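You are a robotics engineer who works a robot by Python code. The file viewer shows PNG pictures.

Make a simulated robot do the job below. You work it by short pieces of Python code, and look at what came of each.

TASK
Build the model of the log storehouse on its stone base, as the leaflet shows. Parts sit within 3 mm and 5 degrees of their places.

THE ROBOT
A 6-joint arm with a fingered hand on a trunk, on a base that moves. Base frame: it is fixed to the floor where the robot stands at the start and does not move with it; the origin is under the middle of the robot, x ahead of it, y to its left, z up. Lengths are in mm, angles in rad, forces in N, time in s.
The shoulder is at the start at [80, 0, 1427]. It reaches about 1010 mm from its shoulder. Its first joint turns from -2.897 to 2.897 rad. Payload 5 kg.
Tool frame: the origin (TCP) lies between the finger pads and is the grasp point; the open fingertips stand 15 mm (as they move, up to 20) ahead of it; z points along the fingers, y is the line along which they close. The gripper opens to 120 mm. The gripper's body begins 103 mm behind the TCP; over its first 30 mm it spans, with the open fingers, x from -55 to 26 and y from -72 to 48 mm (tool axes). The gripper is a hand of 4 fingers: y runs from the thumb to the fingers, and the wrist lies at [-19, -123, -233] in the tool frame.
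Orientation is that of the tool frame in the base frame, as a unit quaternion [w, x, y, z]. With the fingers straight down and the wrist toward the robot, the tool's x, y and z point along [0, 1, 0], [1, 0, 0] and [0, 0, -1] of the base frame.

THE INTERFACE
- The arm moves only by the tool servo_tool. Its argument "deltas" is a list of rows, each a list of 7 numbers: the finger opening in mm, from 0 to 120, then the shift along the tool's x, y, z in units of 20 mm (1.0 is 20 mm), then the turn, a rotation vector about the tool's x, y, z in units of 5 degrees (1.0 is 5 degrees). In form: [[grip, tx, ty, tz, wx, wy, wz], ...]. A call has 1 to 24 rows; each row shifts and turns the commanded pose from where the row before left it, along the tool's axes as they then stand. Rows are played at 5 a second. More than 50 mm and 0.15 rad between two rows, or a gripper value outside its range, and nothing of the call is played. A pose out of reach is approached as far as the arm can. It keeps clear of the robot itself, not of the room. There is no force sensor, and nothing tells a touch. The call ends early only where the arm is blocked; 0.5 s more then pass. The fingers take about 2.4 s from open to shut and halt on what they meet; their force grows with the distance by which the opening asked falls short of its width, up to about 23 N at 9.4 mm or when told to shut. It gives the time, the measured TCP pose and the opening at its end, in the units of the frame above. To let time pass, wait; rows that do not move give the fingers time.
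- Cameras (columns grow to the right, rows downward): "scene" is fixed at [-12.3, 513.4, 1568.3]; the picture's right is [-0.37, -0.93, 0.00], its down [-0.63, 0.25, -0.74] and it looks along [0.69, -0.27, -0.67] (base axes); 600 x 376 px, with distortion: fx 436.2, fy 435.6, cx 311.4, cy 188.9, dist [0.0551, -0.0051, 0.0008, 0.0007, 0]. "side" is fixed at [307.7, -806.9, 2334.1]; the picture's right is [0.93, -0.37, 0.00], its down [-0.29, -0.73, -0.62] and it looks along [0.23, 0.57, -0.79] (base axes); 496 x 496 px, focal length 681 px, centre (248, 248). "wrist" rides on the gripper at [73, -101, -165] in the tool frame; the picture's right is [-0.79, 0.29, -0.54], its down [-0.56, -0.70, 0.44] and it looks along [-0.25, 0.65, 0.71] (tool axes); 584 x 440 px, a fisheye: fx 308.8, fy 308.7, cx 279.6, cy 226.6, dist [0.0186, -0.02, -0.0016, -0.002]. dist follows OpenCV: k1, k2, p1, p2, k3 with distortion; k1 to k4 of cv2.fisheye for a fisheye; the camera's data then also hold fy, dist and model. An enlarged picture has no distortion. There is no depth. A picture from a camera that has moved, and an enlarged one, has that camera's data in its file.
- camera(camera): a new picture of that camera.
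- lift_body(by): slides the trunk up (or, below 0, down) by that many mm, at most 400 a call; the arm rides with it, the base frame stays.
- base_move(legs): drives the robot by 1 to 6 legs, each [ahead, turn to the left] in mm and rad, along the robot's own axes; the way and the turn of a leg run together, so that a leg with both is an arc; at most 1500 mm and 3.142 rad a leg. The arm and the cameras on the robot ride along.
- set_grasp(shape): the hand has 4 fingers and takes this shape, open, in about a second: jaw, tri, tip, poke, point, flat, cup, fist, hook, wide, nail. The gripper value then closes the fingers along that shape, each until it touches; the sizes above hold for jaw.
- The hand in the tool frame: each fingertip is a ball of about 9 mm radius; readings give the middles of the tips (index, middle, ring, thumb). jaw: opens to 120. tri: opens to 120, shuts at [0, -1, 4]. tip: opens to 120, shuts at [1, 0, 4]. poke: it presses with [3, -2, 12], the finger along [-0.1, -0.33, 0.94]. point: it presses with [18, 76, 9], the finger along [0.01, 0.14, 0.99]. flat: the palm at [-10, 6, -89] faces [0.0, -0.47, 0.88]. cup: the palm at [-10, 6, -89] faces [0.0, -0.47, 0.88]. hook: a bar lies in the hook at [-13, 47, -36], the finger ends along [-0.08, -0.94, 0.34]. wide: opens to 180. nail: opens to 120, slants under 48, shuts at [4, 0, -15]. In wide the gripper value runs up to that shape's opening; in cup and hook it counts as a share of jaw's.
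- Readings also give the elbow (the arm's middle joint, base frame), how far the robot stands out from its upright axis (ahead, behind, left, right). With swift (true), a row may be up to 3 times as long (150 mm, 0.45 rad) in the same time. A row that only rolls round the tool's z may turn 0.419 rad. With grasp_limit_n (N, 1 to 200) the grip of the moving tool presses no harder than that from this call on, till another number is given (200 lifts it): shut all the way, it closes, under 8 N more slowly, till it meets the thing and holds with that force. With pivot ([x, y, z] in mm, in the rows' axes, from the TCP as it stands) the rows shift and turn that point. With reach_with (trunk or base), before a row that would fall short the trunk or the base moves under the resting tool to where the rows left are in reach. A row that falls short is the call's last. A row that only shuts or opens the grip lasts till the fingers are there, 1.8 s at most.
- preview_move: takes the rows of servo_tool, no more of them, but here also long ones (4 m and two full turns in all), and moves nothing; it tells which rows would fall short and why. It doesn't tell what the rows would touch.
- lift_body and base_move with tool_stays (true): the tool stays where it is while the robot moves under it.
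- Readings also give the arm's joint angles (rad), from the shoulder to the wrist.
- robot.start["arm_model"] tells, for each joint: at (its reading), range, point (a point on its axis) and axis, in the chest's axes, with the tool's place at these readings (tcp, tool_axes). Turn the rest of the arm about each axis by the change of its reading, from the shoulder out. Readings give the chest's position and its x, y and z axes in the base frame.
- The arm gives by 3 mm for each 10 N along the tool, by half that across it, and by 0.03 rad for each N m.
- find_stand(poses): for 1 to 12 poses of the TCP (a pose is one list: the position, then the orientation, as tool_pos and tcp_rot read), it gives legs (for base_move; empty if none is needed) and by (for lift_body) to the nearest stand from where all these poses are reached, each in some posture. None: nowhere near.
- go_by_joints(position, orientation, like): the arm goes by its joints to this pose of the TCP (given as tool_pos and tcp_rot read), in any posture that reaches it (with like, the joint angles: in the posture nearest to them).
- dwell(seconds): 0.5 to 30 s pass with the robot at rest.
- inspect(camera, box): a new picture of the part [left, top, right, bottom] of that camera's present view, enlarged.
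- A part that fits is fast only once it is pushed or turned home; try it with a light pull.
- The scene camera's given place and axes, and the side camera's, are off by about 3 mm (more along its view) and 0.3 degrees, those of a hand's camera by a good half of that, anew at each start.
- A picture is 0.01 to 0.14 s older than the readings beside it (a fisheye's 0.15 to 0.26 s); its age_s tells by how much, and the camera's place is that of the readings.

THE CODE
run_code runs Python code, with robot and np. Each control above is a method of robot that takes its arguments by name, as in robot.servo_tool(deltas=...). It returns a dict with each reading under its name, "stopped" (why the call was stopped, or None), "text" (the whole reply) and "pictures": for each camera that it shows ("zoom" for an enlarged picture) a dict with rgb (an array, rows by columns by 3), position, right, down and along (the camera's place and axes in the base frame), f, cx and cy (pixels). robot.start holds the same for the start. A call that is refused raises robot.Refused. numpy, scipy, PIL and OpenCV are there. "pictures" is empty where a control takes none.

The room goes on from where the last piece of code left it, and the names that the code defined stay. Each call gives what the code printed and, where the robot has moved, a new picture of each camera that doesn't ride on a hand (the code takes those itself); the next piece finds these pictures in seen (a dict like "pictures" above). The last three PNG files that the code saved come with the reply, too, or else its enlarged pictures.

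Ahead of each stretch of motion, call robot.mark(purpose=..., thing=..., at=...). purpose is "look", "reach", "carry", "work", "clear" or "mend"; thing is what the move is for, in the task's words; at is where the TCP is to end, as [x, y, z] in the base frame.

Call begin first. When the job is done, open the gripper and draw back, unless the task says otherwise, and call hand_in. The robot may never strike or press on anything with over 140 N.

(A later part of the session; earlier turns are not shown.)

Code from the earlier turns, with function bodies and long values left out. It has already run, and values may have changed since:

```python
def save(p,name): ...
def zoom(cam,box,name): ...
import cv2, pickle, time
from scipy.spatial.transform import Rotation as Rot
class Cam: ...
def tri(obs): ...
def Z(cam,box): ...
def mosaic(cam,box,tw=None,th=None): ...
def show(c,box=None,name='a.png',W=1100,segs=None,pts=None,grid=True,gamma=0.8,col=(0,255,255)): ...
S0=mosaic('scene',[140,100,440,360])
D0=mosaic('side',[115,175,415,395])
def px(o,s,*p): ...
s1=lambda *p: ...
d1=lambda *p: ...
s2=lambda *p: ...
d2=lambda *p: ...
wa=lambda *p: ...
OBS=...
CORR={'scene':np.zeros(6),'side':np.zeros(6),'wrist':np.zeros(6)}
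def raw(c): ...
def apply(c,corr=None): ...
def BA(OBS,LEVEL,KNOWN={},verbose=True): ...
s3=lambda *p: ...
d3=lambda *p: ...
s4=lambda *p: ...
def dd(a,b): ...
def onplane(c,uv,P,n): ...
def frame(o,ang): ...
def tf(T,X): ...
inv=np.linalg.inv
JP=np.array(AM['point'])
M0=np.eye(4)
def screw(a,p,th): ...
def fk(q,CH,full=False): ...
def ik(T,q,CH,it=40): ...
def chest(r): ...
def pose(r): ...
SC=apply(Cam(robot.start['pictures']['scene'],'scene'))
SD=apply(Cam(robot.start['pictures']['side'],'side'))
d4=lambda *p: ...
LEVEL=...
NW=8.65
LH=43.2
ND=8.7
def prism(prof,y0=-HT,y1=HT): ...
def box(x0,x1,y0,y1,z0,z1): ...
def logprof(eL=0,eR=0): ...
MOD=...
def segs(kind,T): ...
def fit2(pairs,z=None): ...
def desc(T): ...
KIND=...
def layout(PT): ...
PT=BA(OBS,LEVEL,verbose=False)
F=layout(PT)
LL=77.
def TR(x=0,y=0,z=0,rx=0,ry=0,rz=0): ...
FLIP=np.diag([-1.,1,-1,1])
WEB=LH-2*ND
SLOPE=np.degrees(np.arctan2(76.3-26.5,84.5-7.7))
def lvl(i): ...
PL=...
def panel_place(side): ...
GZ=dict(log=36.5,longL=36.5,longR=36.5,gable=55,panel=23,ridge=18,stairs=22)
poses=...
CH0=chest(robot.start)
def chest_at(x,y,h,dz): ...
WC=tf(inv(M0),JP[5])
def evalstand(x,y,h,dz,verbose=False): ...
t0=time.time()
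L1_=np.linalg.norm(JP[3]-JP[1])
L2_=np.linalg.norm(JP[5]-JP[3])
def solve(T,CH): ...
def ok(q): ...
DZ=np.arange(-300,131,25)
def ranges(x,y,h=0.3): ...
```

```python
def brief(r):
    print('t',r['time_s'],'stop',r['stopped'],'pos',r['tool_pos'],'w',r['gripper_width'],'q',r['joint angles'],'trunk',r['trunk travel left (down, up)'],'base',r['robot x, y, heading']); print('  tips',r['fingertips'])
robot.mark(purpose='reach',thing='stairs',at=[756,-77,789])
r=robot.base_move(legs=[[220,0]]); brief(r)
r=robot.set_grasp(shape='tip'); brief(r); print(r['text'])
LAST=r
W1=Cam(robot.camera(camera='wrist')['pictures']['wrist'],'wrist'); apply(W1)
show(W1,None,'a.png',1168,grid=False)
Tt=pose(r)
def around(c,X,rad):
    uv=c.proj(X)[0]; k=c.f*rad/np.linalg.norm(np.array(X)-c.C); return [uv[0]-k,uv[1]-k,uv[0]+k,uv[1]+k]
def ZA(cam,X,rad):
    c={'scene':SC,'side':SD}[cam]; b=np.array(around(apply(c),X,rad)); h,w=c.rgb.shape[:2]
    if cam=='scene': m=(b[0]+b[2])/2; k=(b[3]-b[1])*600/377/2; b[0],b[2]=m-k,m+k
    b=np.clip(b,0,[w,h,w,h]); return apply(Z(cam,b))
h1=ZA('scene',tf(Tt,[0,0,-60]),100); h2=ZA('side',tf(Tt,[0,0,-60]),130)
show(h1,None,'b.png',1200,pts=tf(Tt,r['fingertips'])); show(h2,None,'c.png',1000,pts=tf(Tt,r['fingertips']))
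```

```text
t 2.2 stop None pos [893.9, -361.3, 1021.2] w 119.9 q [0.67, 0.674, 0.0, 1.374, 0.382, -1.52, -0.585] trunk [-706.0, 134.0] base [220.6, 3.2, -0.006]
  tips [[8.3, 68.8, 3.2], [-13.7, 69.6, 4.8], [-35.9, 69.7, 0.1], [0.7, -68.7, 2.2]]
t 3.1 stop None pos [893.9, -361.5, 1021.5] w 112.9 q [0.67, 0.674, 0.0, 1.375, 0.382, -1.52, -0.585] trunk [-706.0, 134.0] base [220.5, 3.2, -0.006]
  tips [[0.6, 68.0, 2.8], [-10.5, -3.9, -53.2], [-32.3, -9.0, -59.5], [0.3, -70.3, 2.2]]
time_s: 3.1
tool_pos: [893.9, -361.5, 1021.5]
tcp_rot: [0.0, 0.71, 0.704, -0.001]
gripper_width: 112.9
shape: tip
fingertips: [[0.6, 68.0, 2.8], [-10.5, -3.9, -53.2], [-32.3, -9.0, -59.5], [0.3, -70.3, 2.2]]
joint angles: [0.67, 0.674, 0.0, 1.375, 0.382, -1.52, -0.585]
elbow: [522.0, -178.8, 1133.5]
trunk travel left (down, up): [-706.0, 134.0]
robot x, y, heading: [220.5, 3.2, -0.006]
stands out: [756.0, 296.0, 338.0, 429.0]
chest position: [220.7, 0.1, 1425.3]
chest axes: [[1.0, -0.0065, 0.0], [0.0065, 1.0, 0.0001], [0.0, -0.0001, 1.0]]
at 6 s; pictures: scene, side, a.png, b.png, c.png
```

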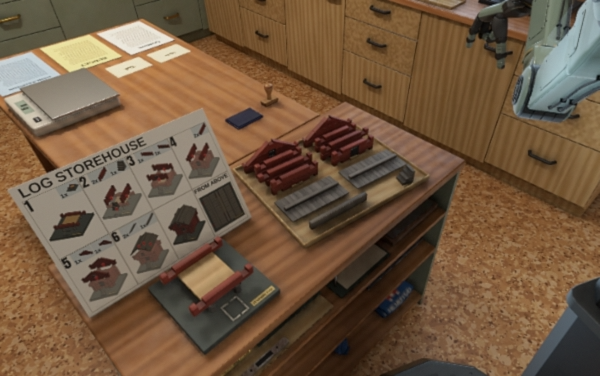

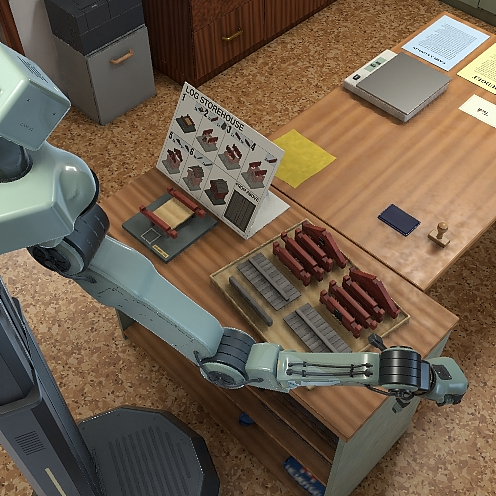

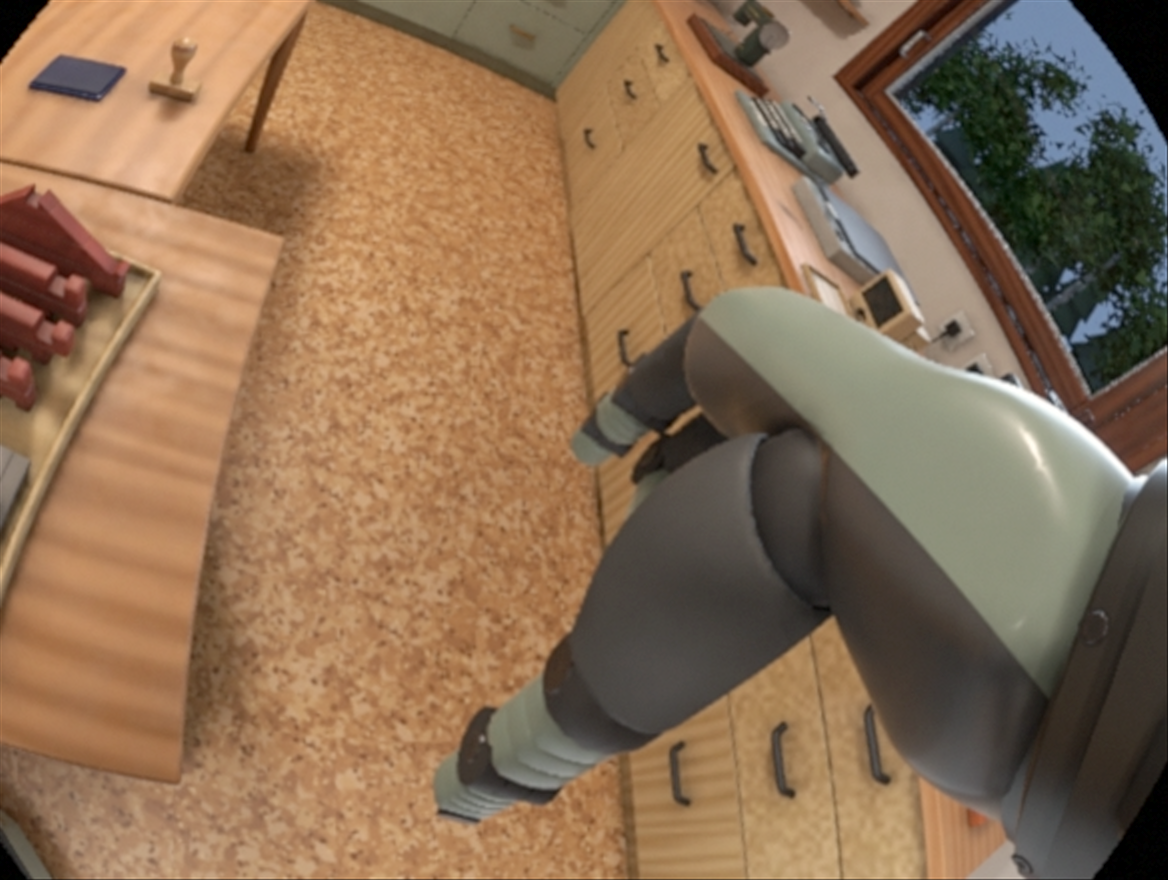

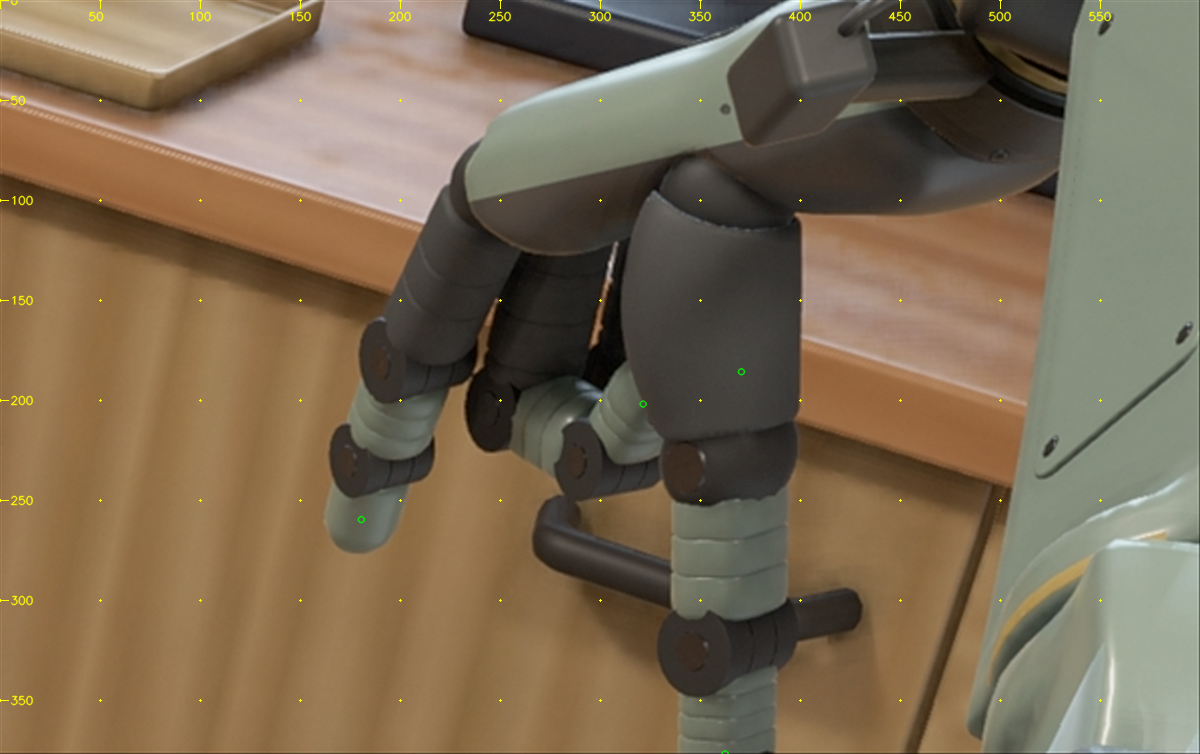

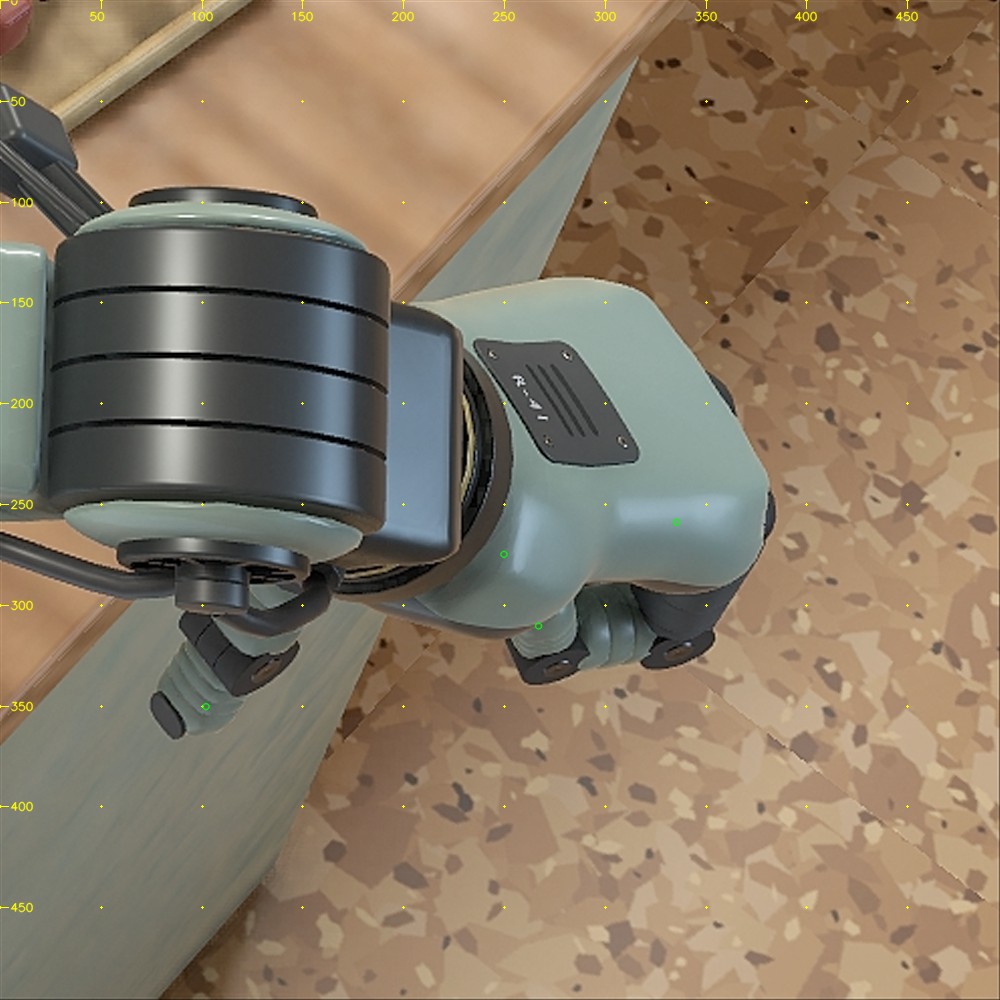

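```python
def dense(Ts,blend=40,n=40):
    R0=Ts[0][:3,:3]
    V=[np.r_[T[:3,3],Rot.from_matrix(T[:3,:3]@R0.T).as_rotvec()] for T in Ts]
    if np.isscalar(blend): blend=[blend]*len(V)
    ln=lambda d:max(np.linalg.norm(d[:3]),300*np.linalg.norm(d[3:]),1e-6)
    out=[V[0]]; cur=V[0]
    for i in range(1,len(V)-1):
        a=V[i-1]-V[i];b=V[i+1]-V[i]; bl=blend[i-1]; bi,bo=(bl,bl) if np.isscalar(bl) else bl
        p0=V[i]+a*min(bi/ln(a),1.0 if i==1 else .5); p2=V[i]+b*min(bo/ln(b),1.0 if i==len(V)-2 else .5)
        out+=list(np.linspace(cur,p0,n)[1:])
        out+=[(1-t)**2*p0+2*t*(1-t)*V[i]+t*t*p2 for t in np.linspace(0,1,n)[1:]]; cur=p2
    out+=list(np.linspace(cur,V[-1],n*2)[1:])
    return np.array(out),R0
def timed(Ts,speed=1.,blend=40,acc=0.22,v0=0.05,v1=0.03):
    V,R0=dense(Ts,blend); d=np.diff(V,axis=0)
    ds=np.maximum(np.linalg.norm(d[:,:3],axis=1)/46,np.linalg.norm(d[:,3:],axis=1)/0.135)+1e-9
    s=np.r_[0,np.cumsum(ds)]; sm=(s[1:]+s[:-1])/2
    v=np.minimum(speed,np.minimum(np.sqrt(v0**2+2*acc*sm),np.sqrt(v1**2+2*acc*0.6*(s[-1]-sm))))
    t=np.r_[0,np.cumsum(ds/v)]; N=max(1,int(np.ceil(t[-1]-0.2)))
    P=[]
    for tt in np.linspace(0,t[-1],N+1):
        u=np.array([np.interp(tt,t,V[:,j]) for j in range(6)]); T=np.eye(4); T[:3,3]=u[:3]; T[:3,:3]=Rot.from_rotvec(u[3:]).as_matrix()@R0; P.append(T)
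    return P
def rows_of(P,grip):
    g=np.broadcast_to(grip,len(P)-1) if not callable(grip) else [grip(i,len(P)-1) for i in range(len(P)-1)]; rows=[]
    for i in range(len(P)-1):
        D=inv(P[i])@P[i+1]; rows.append([float(g[i])]+[float(x) for x in D[:3,3]/20]+[float(x) for x in np.degrees(Rot.from_matrix(D[:3,:3]).as_rotvec())/5])
    return rows
def joints_along(P,r=None,dz=0):
    r=r or LAST; q=np.array(r['joint angles']); CH=TR(z=dz)@chest(r); Q=[]
    for T in P:
        q,e=ik(T,q,CH); Q.append(np.r_[q,e])
    Q=np.array(Q); print('rows',len(P)-1,'qmin',Q.min(0)[:7],'qmax',Q.max(0)[:7],'err',Q[:,7].max().round(1)); return Q
def err(T,U):
    return 'dp %s drot(deg) %s'%(U[:3,3]-T[:3,3],np.degrees(Rot.from_matrix(U[:3,:3]@T[:3,:3].T).as_rotvec()))
def play(P,grip,**kw):
    global LAST
    rows=rows_of(P,grip)
    for i in range(0,len(rows),24):
        LAST=robot.servo_tool(deltas=rows[i:i+24],**kw)
        if LAST['stopped']: break
    brief(LAST); print('  off aim:',err(P[-1],pose(LAST))); return LAST
def go(Ts,grip,speed=1.,blend=40,dry=False,start=None,**kw):
    P=timed([pose(LAST) if start is None else start]+list(Ts),speed,blend); joints_along(P)
    if dry: return P
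    return play(P,grip,**kw)
def WZ(X,rad):
    c=apply(Cam(robot.camera(camera='wrist')['pictures']['wrist'],'wrist')); b=np.clip(around(c,X,rad),0,[584,440,584,440]); return apply(Z('wrist',b))
def Wfull(): return apply(Cam(robot.camera(camera='wrist')['pictures']['wrist'],'wrist'))
GS=TR(x=8,z=28)@FLIP
Tg=F['ST']@GS; print(Tg)
go([TR(z=150,y=-40,x=15)@Tg,TR(z=55)@Tg],48,blend=80)
W2=Wfull(); Tt=pose(LAST)
al=np.concatenate([segs(KIND[k],F[k]) for k in KIND])
show(W2,None,'a.png',1168,grid=False,segs=al,pts=tf(Tt,LAST['fingertips']))
h1=ZA('scene',tf(Tt,[0,0,-20]),100); show(h1,None,'b.png',1200,pts=tf(Tt,LAST['fingertips']))
```

```text
[[ -0.05   1.     0.   756.55]
 [  1.     0.05   0.   -77.38]
 [  0.     0.    -1.   787.82]
 [  0.     0.     0.     1.  ]]
rows 14 qmin [ 0.29 -0.05  0.    1.34  0.22 -1.58 -0.58] qmax [ 0.66  0.69  0.    1.98  0.37 -1.25 -0.35] err 0.0
t 10.8 stop None pos [758.9, -77.1, 842.8] w 47.7 q [0.286, -0.061, 0.0, 1.915, 0.215, -1.244, -0.349] trunk [-706.0, 134.0] base [220.5, 3.2, -0.006]
  tips [[-0.2, 32.3, 5.3], [-11.8, -4.6, -54.9], [-33.4, -8.0, -64.8], [-1.0, -33.6, 3.5]]
  off aim: dp [ 2.35  0.28 -0.02] drot(deg) [-0.   0.  -0.3]
at 11 s; pictures: scene, side, a.png, b.png
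```

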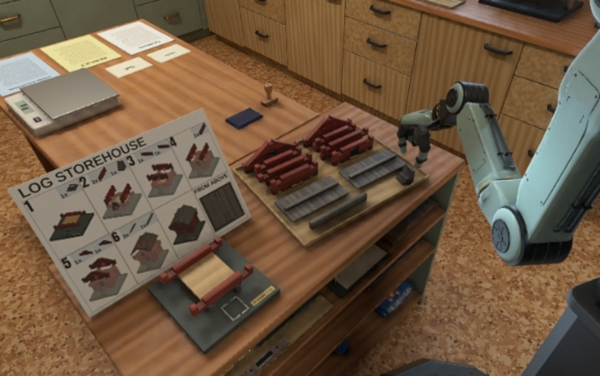

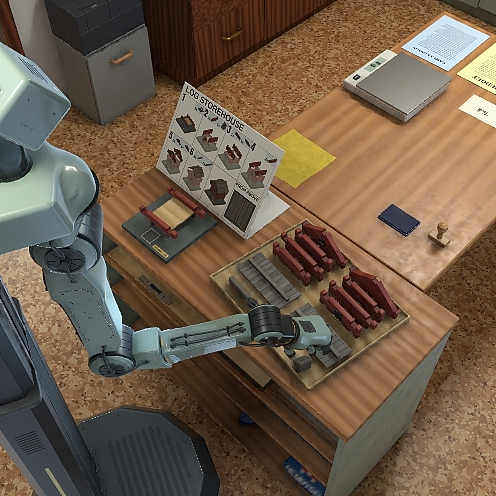

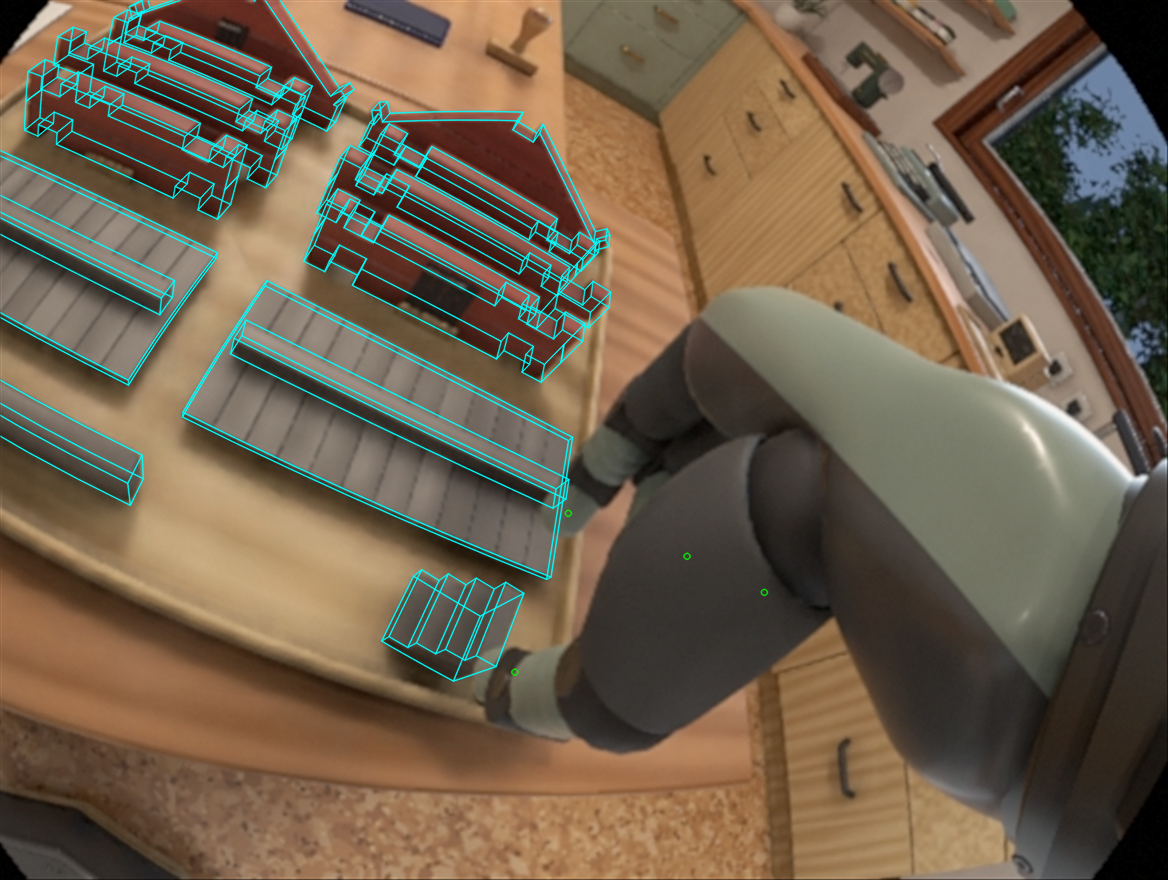

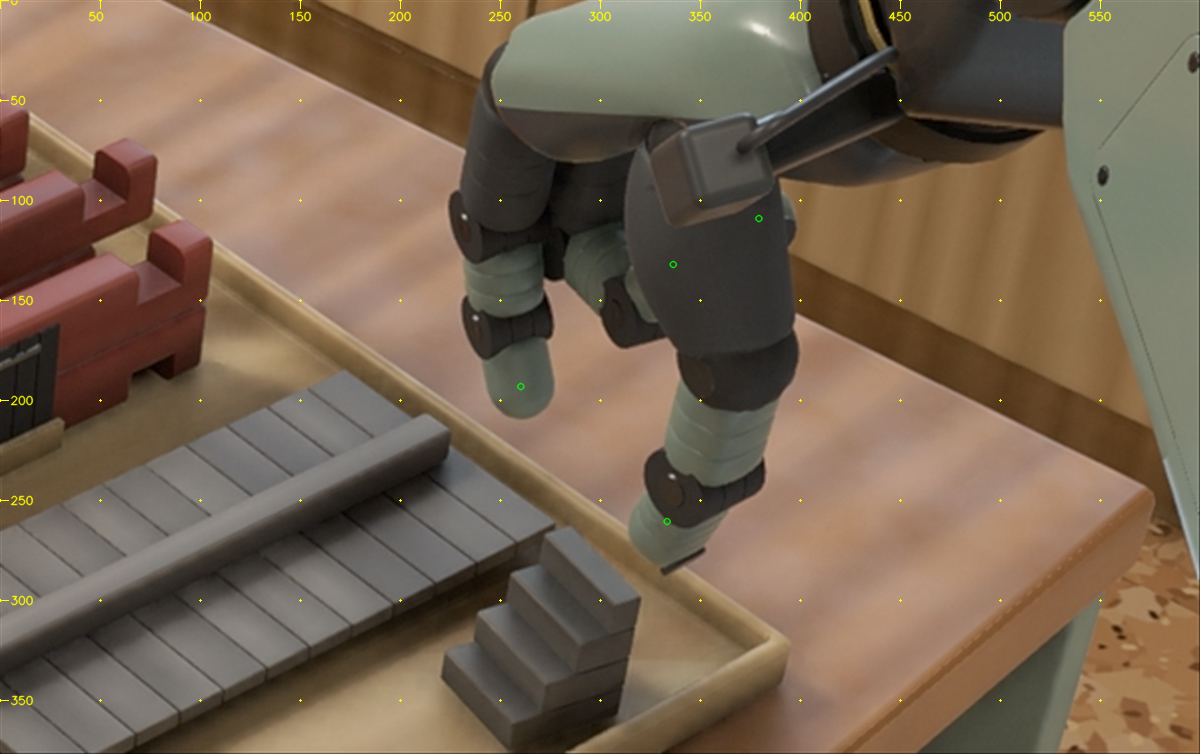

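```python
Wc=apply(Z('wrist',[80,130,300,350])); Wd=apply(Z('wrist',[140,35,320,215])); We=apply(Z('wrist',[5,5,205,205]))
allp=np.array(list(PT.values()))
show(Wc,None,'a.png',1168,pts=allp,grid=False); show(Wd,None,'b.png',1168,pts=allp,grid=False); show(We,None,'c.png',1168,pts=allp,grid=False)
print(Wc.f,Wd.f,We.f,Wc.C,W2.C)
```

```text
666.9 791.3 281.7 [ 653.27   -8.96 1008.28] [ 653.27   -8.96 1008.28]
at 11 s; pictures: a.png, b.png, c.png
```

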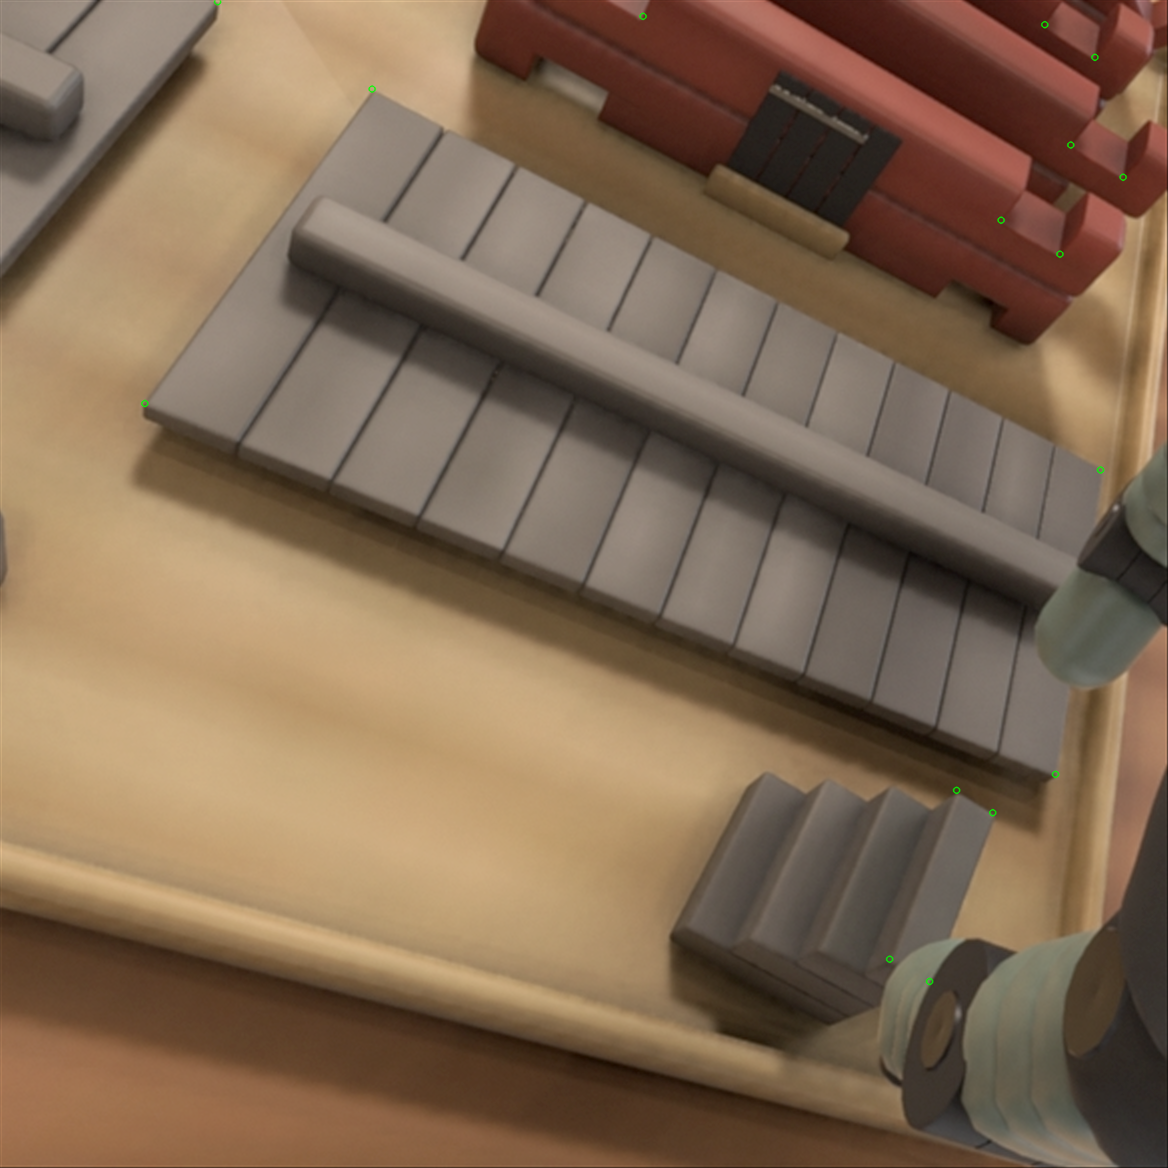

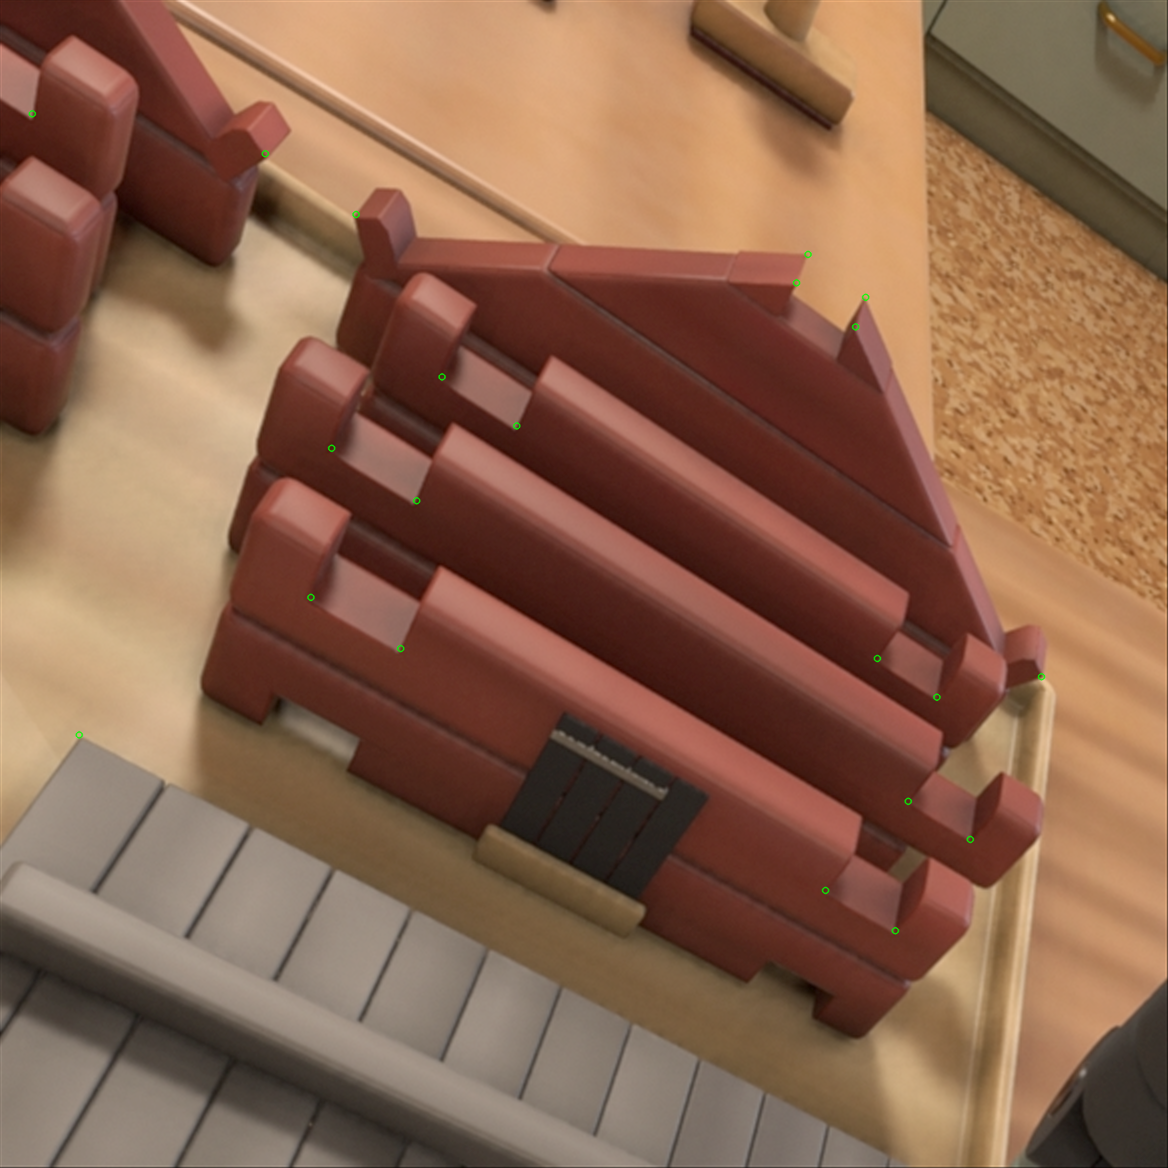

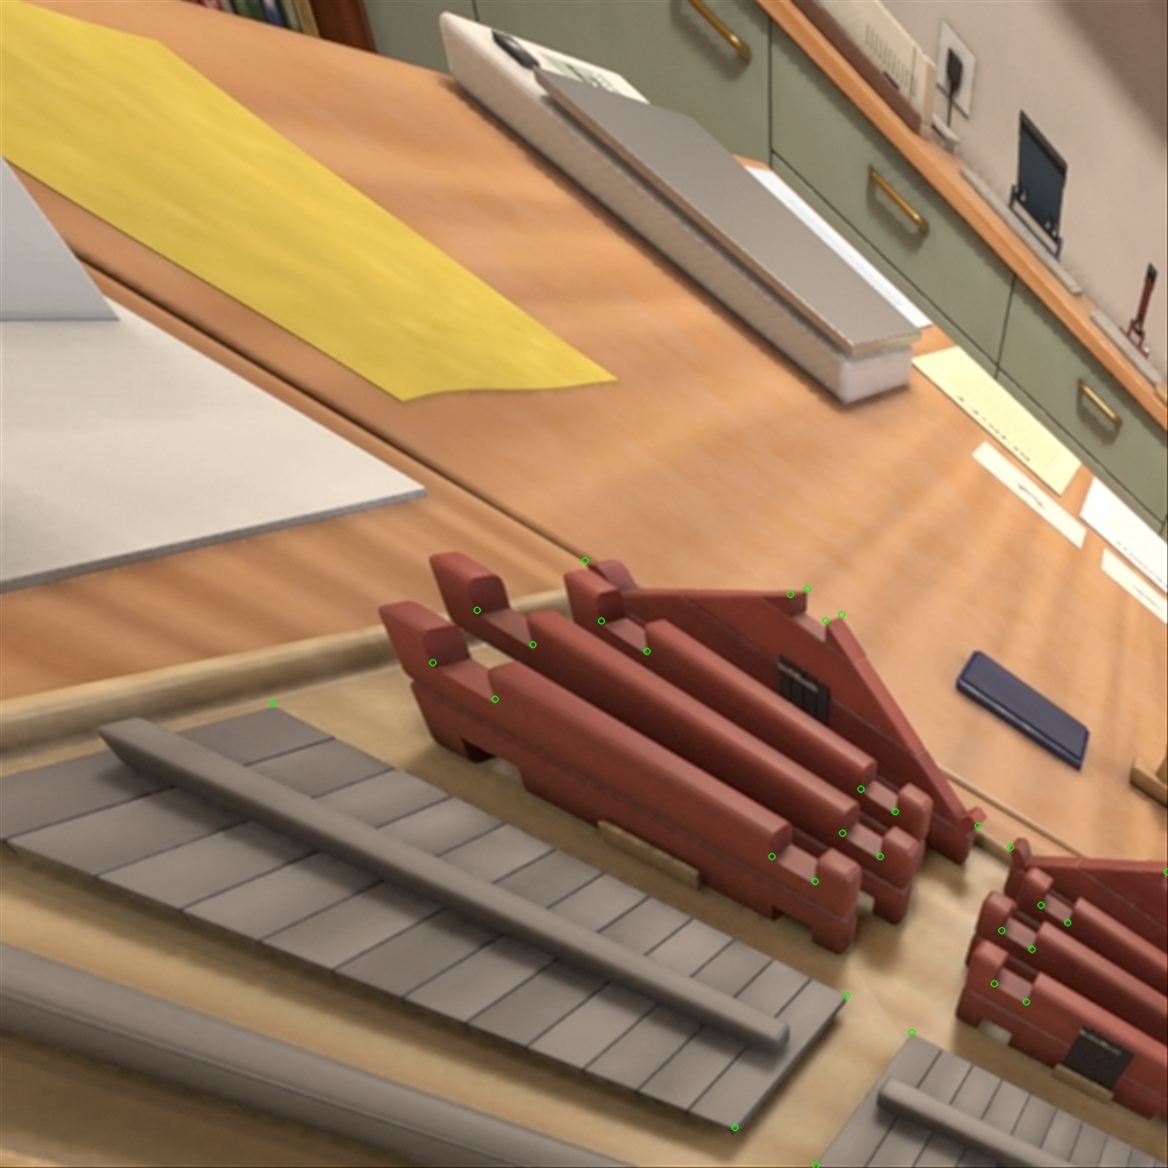

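```python
def add(c,s,d):
    for k,p in d.items(): OBS[k].append((c,np.array(p)/s))
add(Wc,2,dict(p2BL=(373,91),p2FL=(143,407),p2FR=(1055,775),p2BR=(1102,469),stA=(957,793),stB=(994,815),stD=(887,965)))
add(Wd,2,dict(R1_lFL=(311,600),R1_lFR=(400,651),R1_rFL=(826,891),R1_rFR=(896,932),R3_lFL=(442,379),R3_lFR=(516,428),GP_plB=(808,255),GP_prB=(866,297),GP_hookLF=(355,216),GP_hookRF=(1041,677),GW_hookRF=(266,156)))
add(We,2,dict(p1BL=(272,706),p1BR=(847,998),p1FR=(735,1129),L1_lFL=(433,665),L1_lFR=(495,701)))
def recal():
    global PT,F
    PT=BA(OBS,LEVEL,verbose=False); print(CORR); F=layout(PT)
    for c in (SC,SD,S0,D0): apply(c)
    rb=[tri([(S0,s2(497,958)),(D0,d2(68,362))])[0],tri([(S0,s2(1155,608)),(D0,d2(557,898))])[0]]
    F['RB']=fit2([([-89,0,22],rb[0]),([89,0,22],rb[1])])
    for k,T in F.items(): print(k,desc(T))
recal()
Tg=F['ST']@GS
go([Tg],48,speed=0.4)
Tt=pose(LAST)
h1=ZA('scene',tf(Tt,[0,0,0]),50); show(h1,None,'a.png',1000,pts=tf(Tt,LAST['fingertips']),segs=segs('stairs',F['ST']))
h2=WZ(tf(Tt,[0,0,5]),50); show(h2,None,'b.png',900,pts=tf(Tt,LAST['fingertips']),segs=segs('stairs',F['ST']))
```

```text
{'scene': array([ 3.43,  1.72, -2.26, -0.33,  0.16, -0.17]), 'side': array([ 2.79,  0.01,  6.85,  0.12,  0.09, -0.16]), 'wrist': array([ 0.11, -0.83, -1.01,  0.24, -0.13, -0.11])}
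L1 [854.29 220.96 760.64] yaw -75.43
L2 [896.23 221.56 760.6 ] yaw -75.28
L3 [933.   241.49 760.58] yaw -75.44
R1 [907.31  18.6  760.67] yaw -75.24
R2 [943.93  38.6  760.68] yaw -75.40
R3 [986.03  39.24 760.68] yaw -75.31
GW [972.32 251.69 760.82] yaw -75.27
GP [1025.39   49.67  760.82] yaw -75.34
p1 [776.21 200.47 760.52] yaw -75.24
p2 [827.11  -7.87 760.52] yaw -76.29
ST [755.14 -69.93 759.91] yaw -86.96
H [598.56 511.06 809.12] yaw -66.12
RB [702.55 155.1  760.77] yaw -75.15
rows 5 qmin [ 0.28 -0.06  0.    1.75  0.21 -1.25 -0.39] qmax [ 0.29 -0.04  0.    1.89  0.23 -1.09 -0.34] err 0.0
t 12.3 stop None pos [753.9, -78.9, 788.8] w 47.7 q [0.297, -0.082, 0.0, 1.778, 0.241, -1.094, -0.407] trunk [-706.0, 134.0] base [220.5, 3.2, -0.006]
  tips [[-0.2, 32.3, 5.3], [-11.8, -4.6, -54.9], [-33.4, -8.0, -64.8], [-1.0, -33.6, 3.5]]
  off aim: dp [-1.66 -0.98  0.89] drot(deg) [-0.08  0.08  0.36]
at 12 s; pictures: scene, side, a.png, b.png
```

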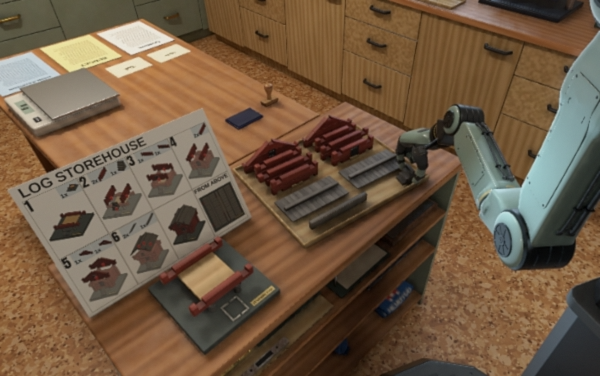

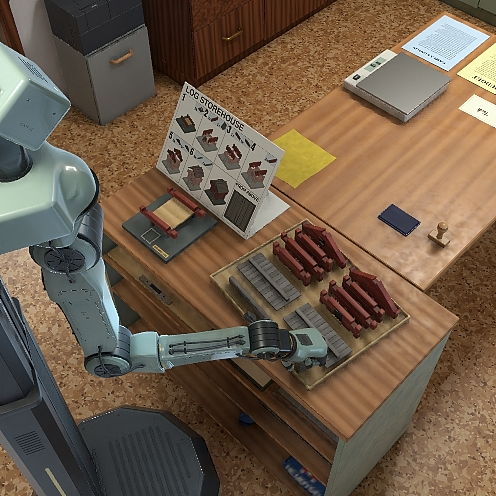

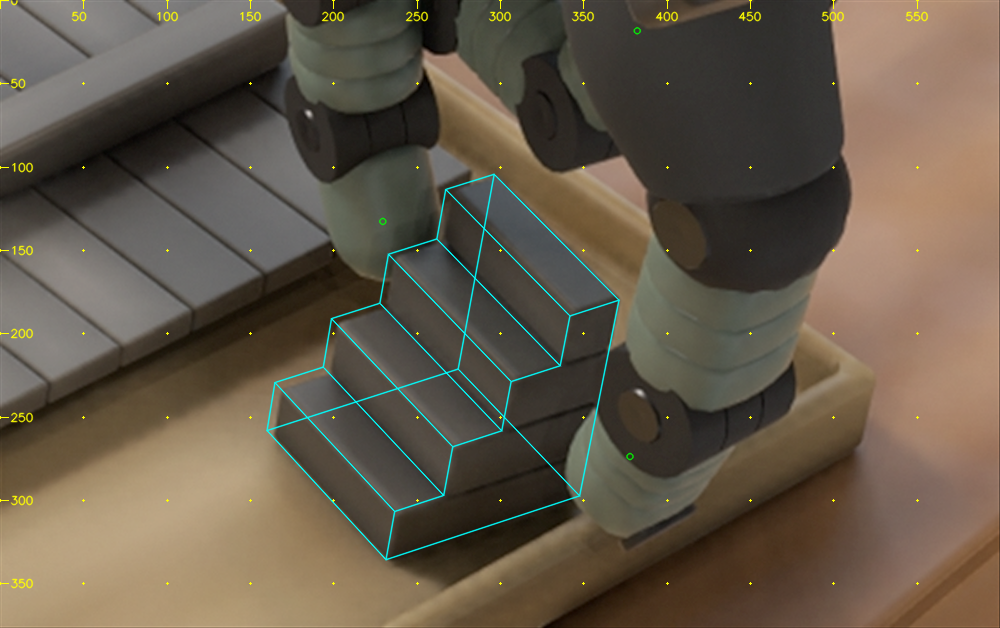

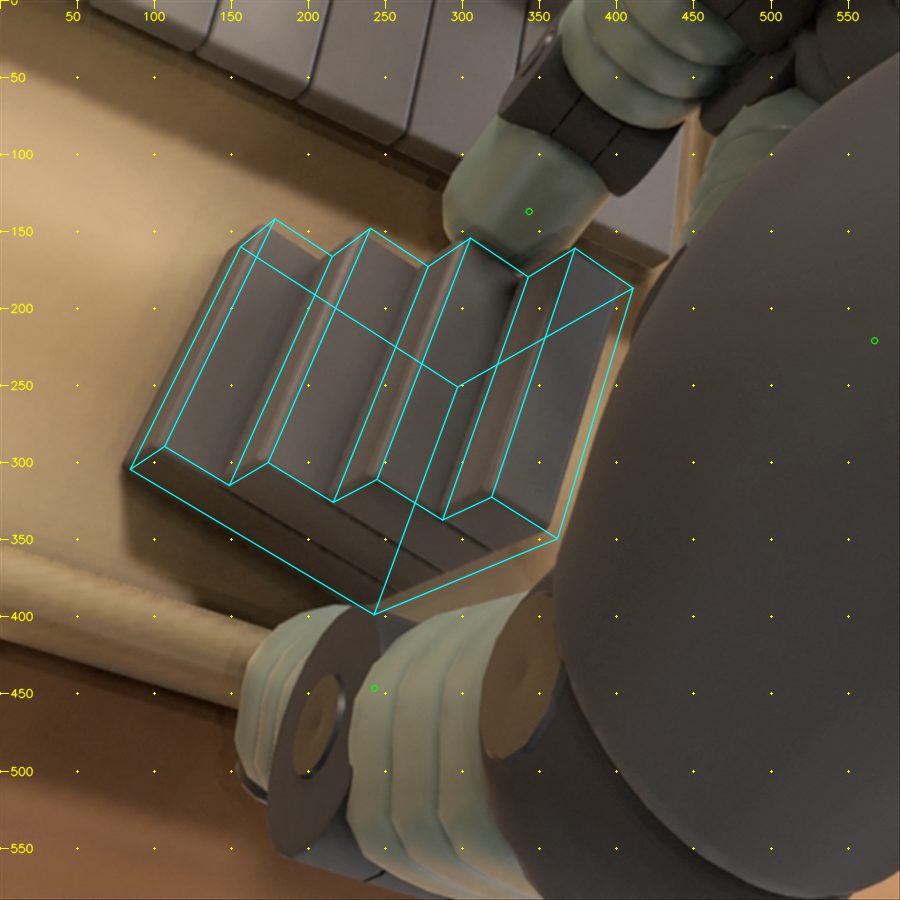

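```python
def grip(w,n=1,**kw):
    global LAST
    LAST=robot.servo_tool(deltas=[[w,0,0,0,0,0,0]]*n,**kw); brief(LAST); return LAST
grip(0,grasp_limit_n=8)
Tt=pose(LAST)
h1=ZA('scene',tf(Tt,[0,0,0]),50); show(h1,None,'a.png',1000,pts=tf(Tt,LAST['fingertips']),segs=segs('stairs',F['ST']))
h2=WZ(tf(Tt,[0,0,5]),50); show(h2,None,'b.png',900,pts=tf(Tt,LAST['fingertips']),segs=segs('stairs',F['ST']))
print(LAST['tcp_rot'])
```

```text
t 13.8 stop None pos [753.9, -79.0, 788.7] w 29.4 q [0.297, -0.082, 0.0, 1.778, 0.241, -1.094, -0.407] trunk [-706.0, 134.0] base [220.5, 3.2, -0.006]
  tips [[1.5, 22.5, 5.4], [-10.5, -4.9, -61.6], [-33.3, -8.2, -69.4], [-0.3, -25.7, 2.6]]
[0.001, 0.686, 0.728, 0.0]
at 14 s; pictures: scene, side, a.png, b.png
```

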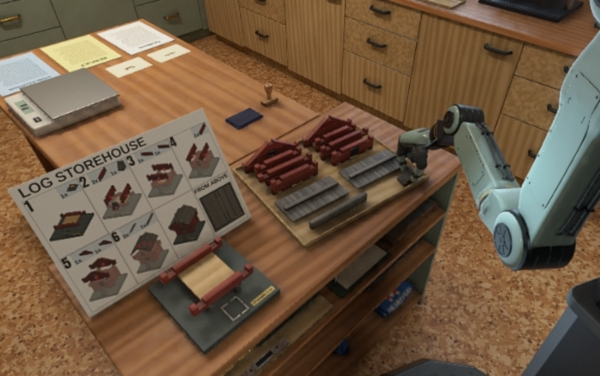

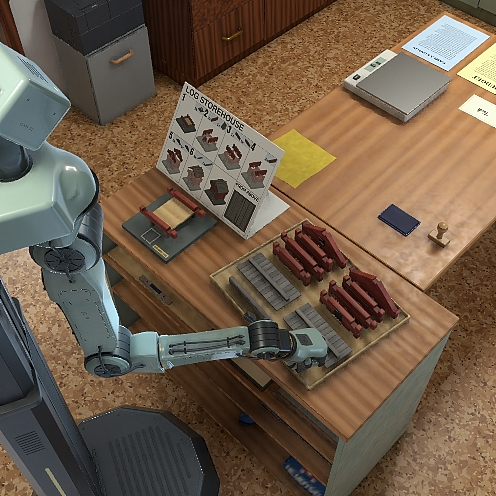

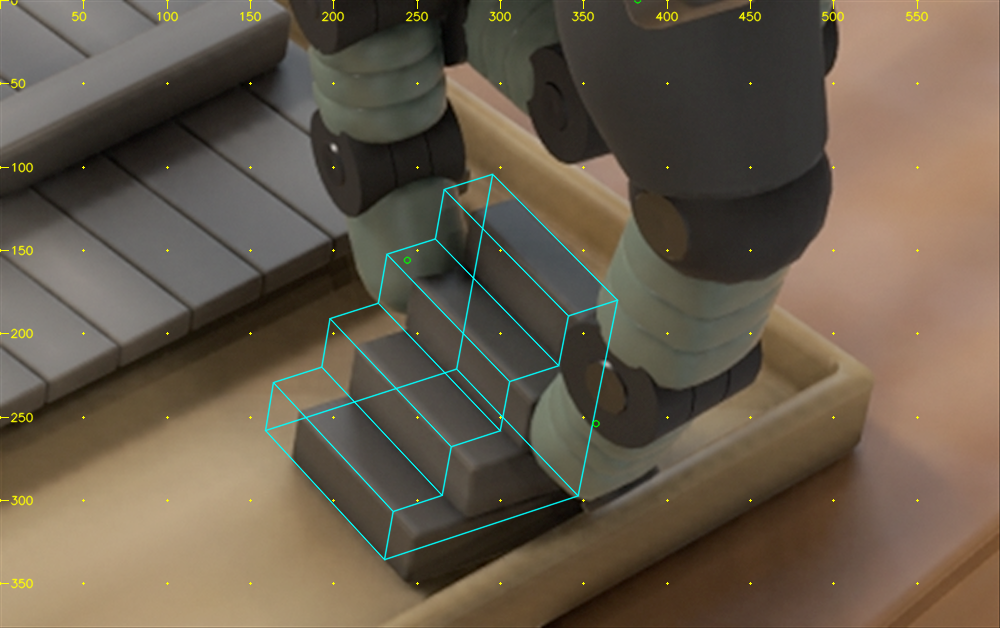

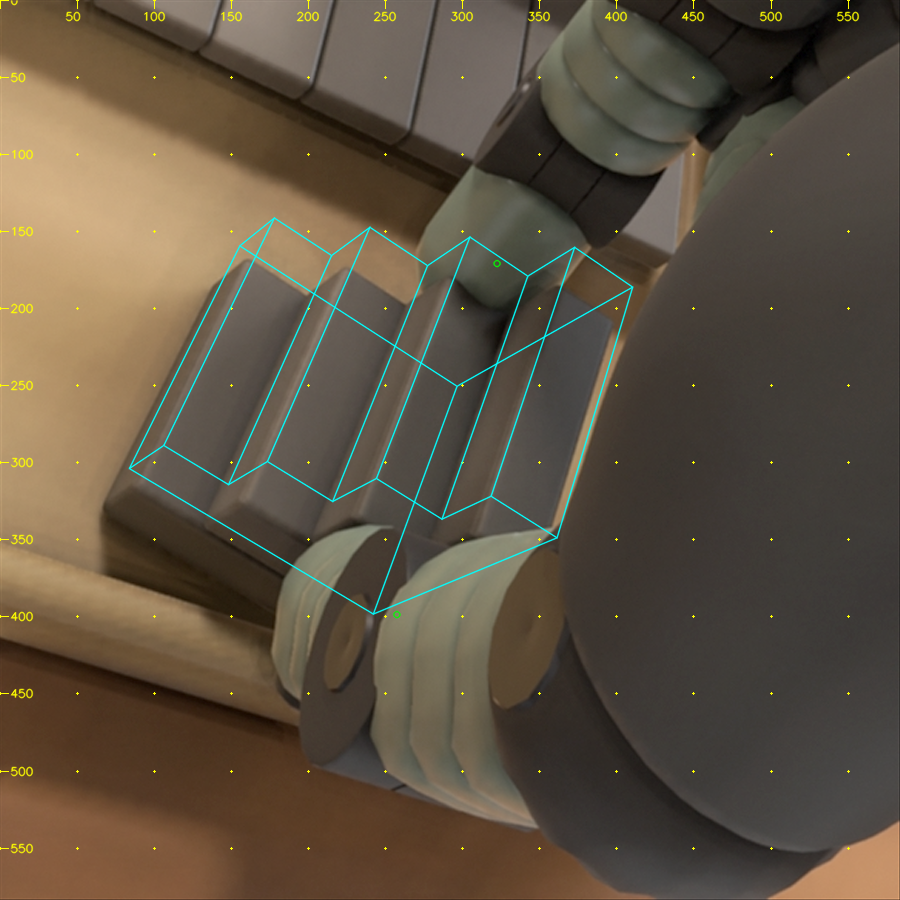

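```python
Tt=pose(LAST)
INH=inv(Tt)@TR(x=-4.5)@F['ST']   # part in the tool frame (first guess)
Tp=F['H']@PL['ST']@inv(INH); print(Tp)
robot.mark(purpose='carry',thing='stairs',at=[float(v) for v in Tp[:3,3]])
go([TR(z=70)@Tt,TR(z=65,x=-8,y=-4)@Tp,TR(z=14)@Tp],0,blend=45)
Tt=pose(LAST)
def hsegs():
    H=F['H']; s=[segs('sill',H@TR(y=y)) for y in(-55,55)]
    return np.concatenate(s)
fr=np.array([PT[k] for k in ['frBL','frBR','frFR','frFL']]); frs=np.array([[fr[i],fr[(i+1)%4]] for i in range(4)])
c0=tf(Tt@INH,[0,0,10])
h1=ZA('scene',c0,45); show(h1,None,'a.png',1200,segs=np.r_[segs('stairs',Tt@INH),frs],grid=False)
h2=WZ(c0,55); show(h2,None,'b.png',1168,segs=np.r_[segs('stairs',Tt@INH),frs],grid=False)
h3=ZA('side',c0,60); show(h3,None,'c.png',992,segs=np.r_[segs('stairs',Tt@INH),frs],grid=False)
```

```text
[[ -0.91  -0.41   0.   524.77]
 [ -0.41   0.91   0.   481.42]
 [ -0.     0.    -1.   800.21]
 [  0.     0.     0.     1.  ]]
rows 22 qmin [-0.91 -0.18  0.    1.44  0.23 -1.52 -1.11] qmax [ 0.29  0.25  0.    2.08  0.58 -1.1  -0.38] err 0.0
t 18.7 stop None pos [523.6, 483.0, 816.0] w 18.7 q [-0.923, 0.244, 0.0, 1.464, 0.569, -1.395, -1.086] trunk [-706.0, 134.0] base [220.5, 3.2, -0.006]
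  tips [[1.1, 17.6, 4.3], [-12.3, -4.3, -57.0], [-32.9, -8.9, -66.1], [-0.2, -18.9, 3.2]]
  off aim: dp [-1.17  1.58  1.79] drot(deg) [-0.13  0.16 -0.23]
at 20 s; pictures: scene, side, a.png, b.png, c.png
```

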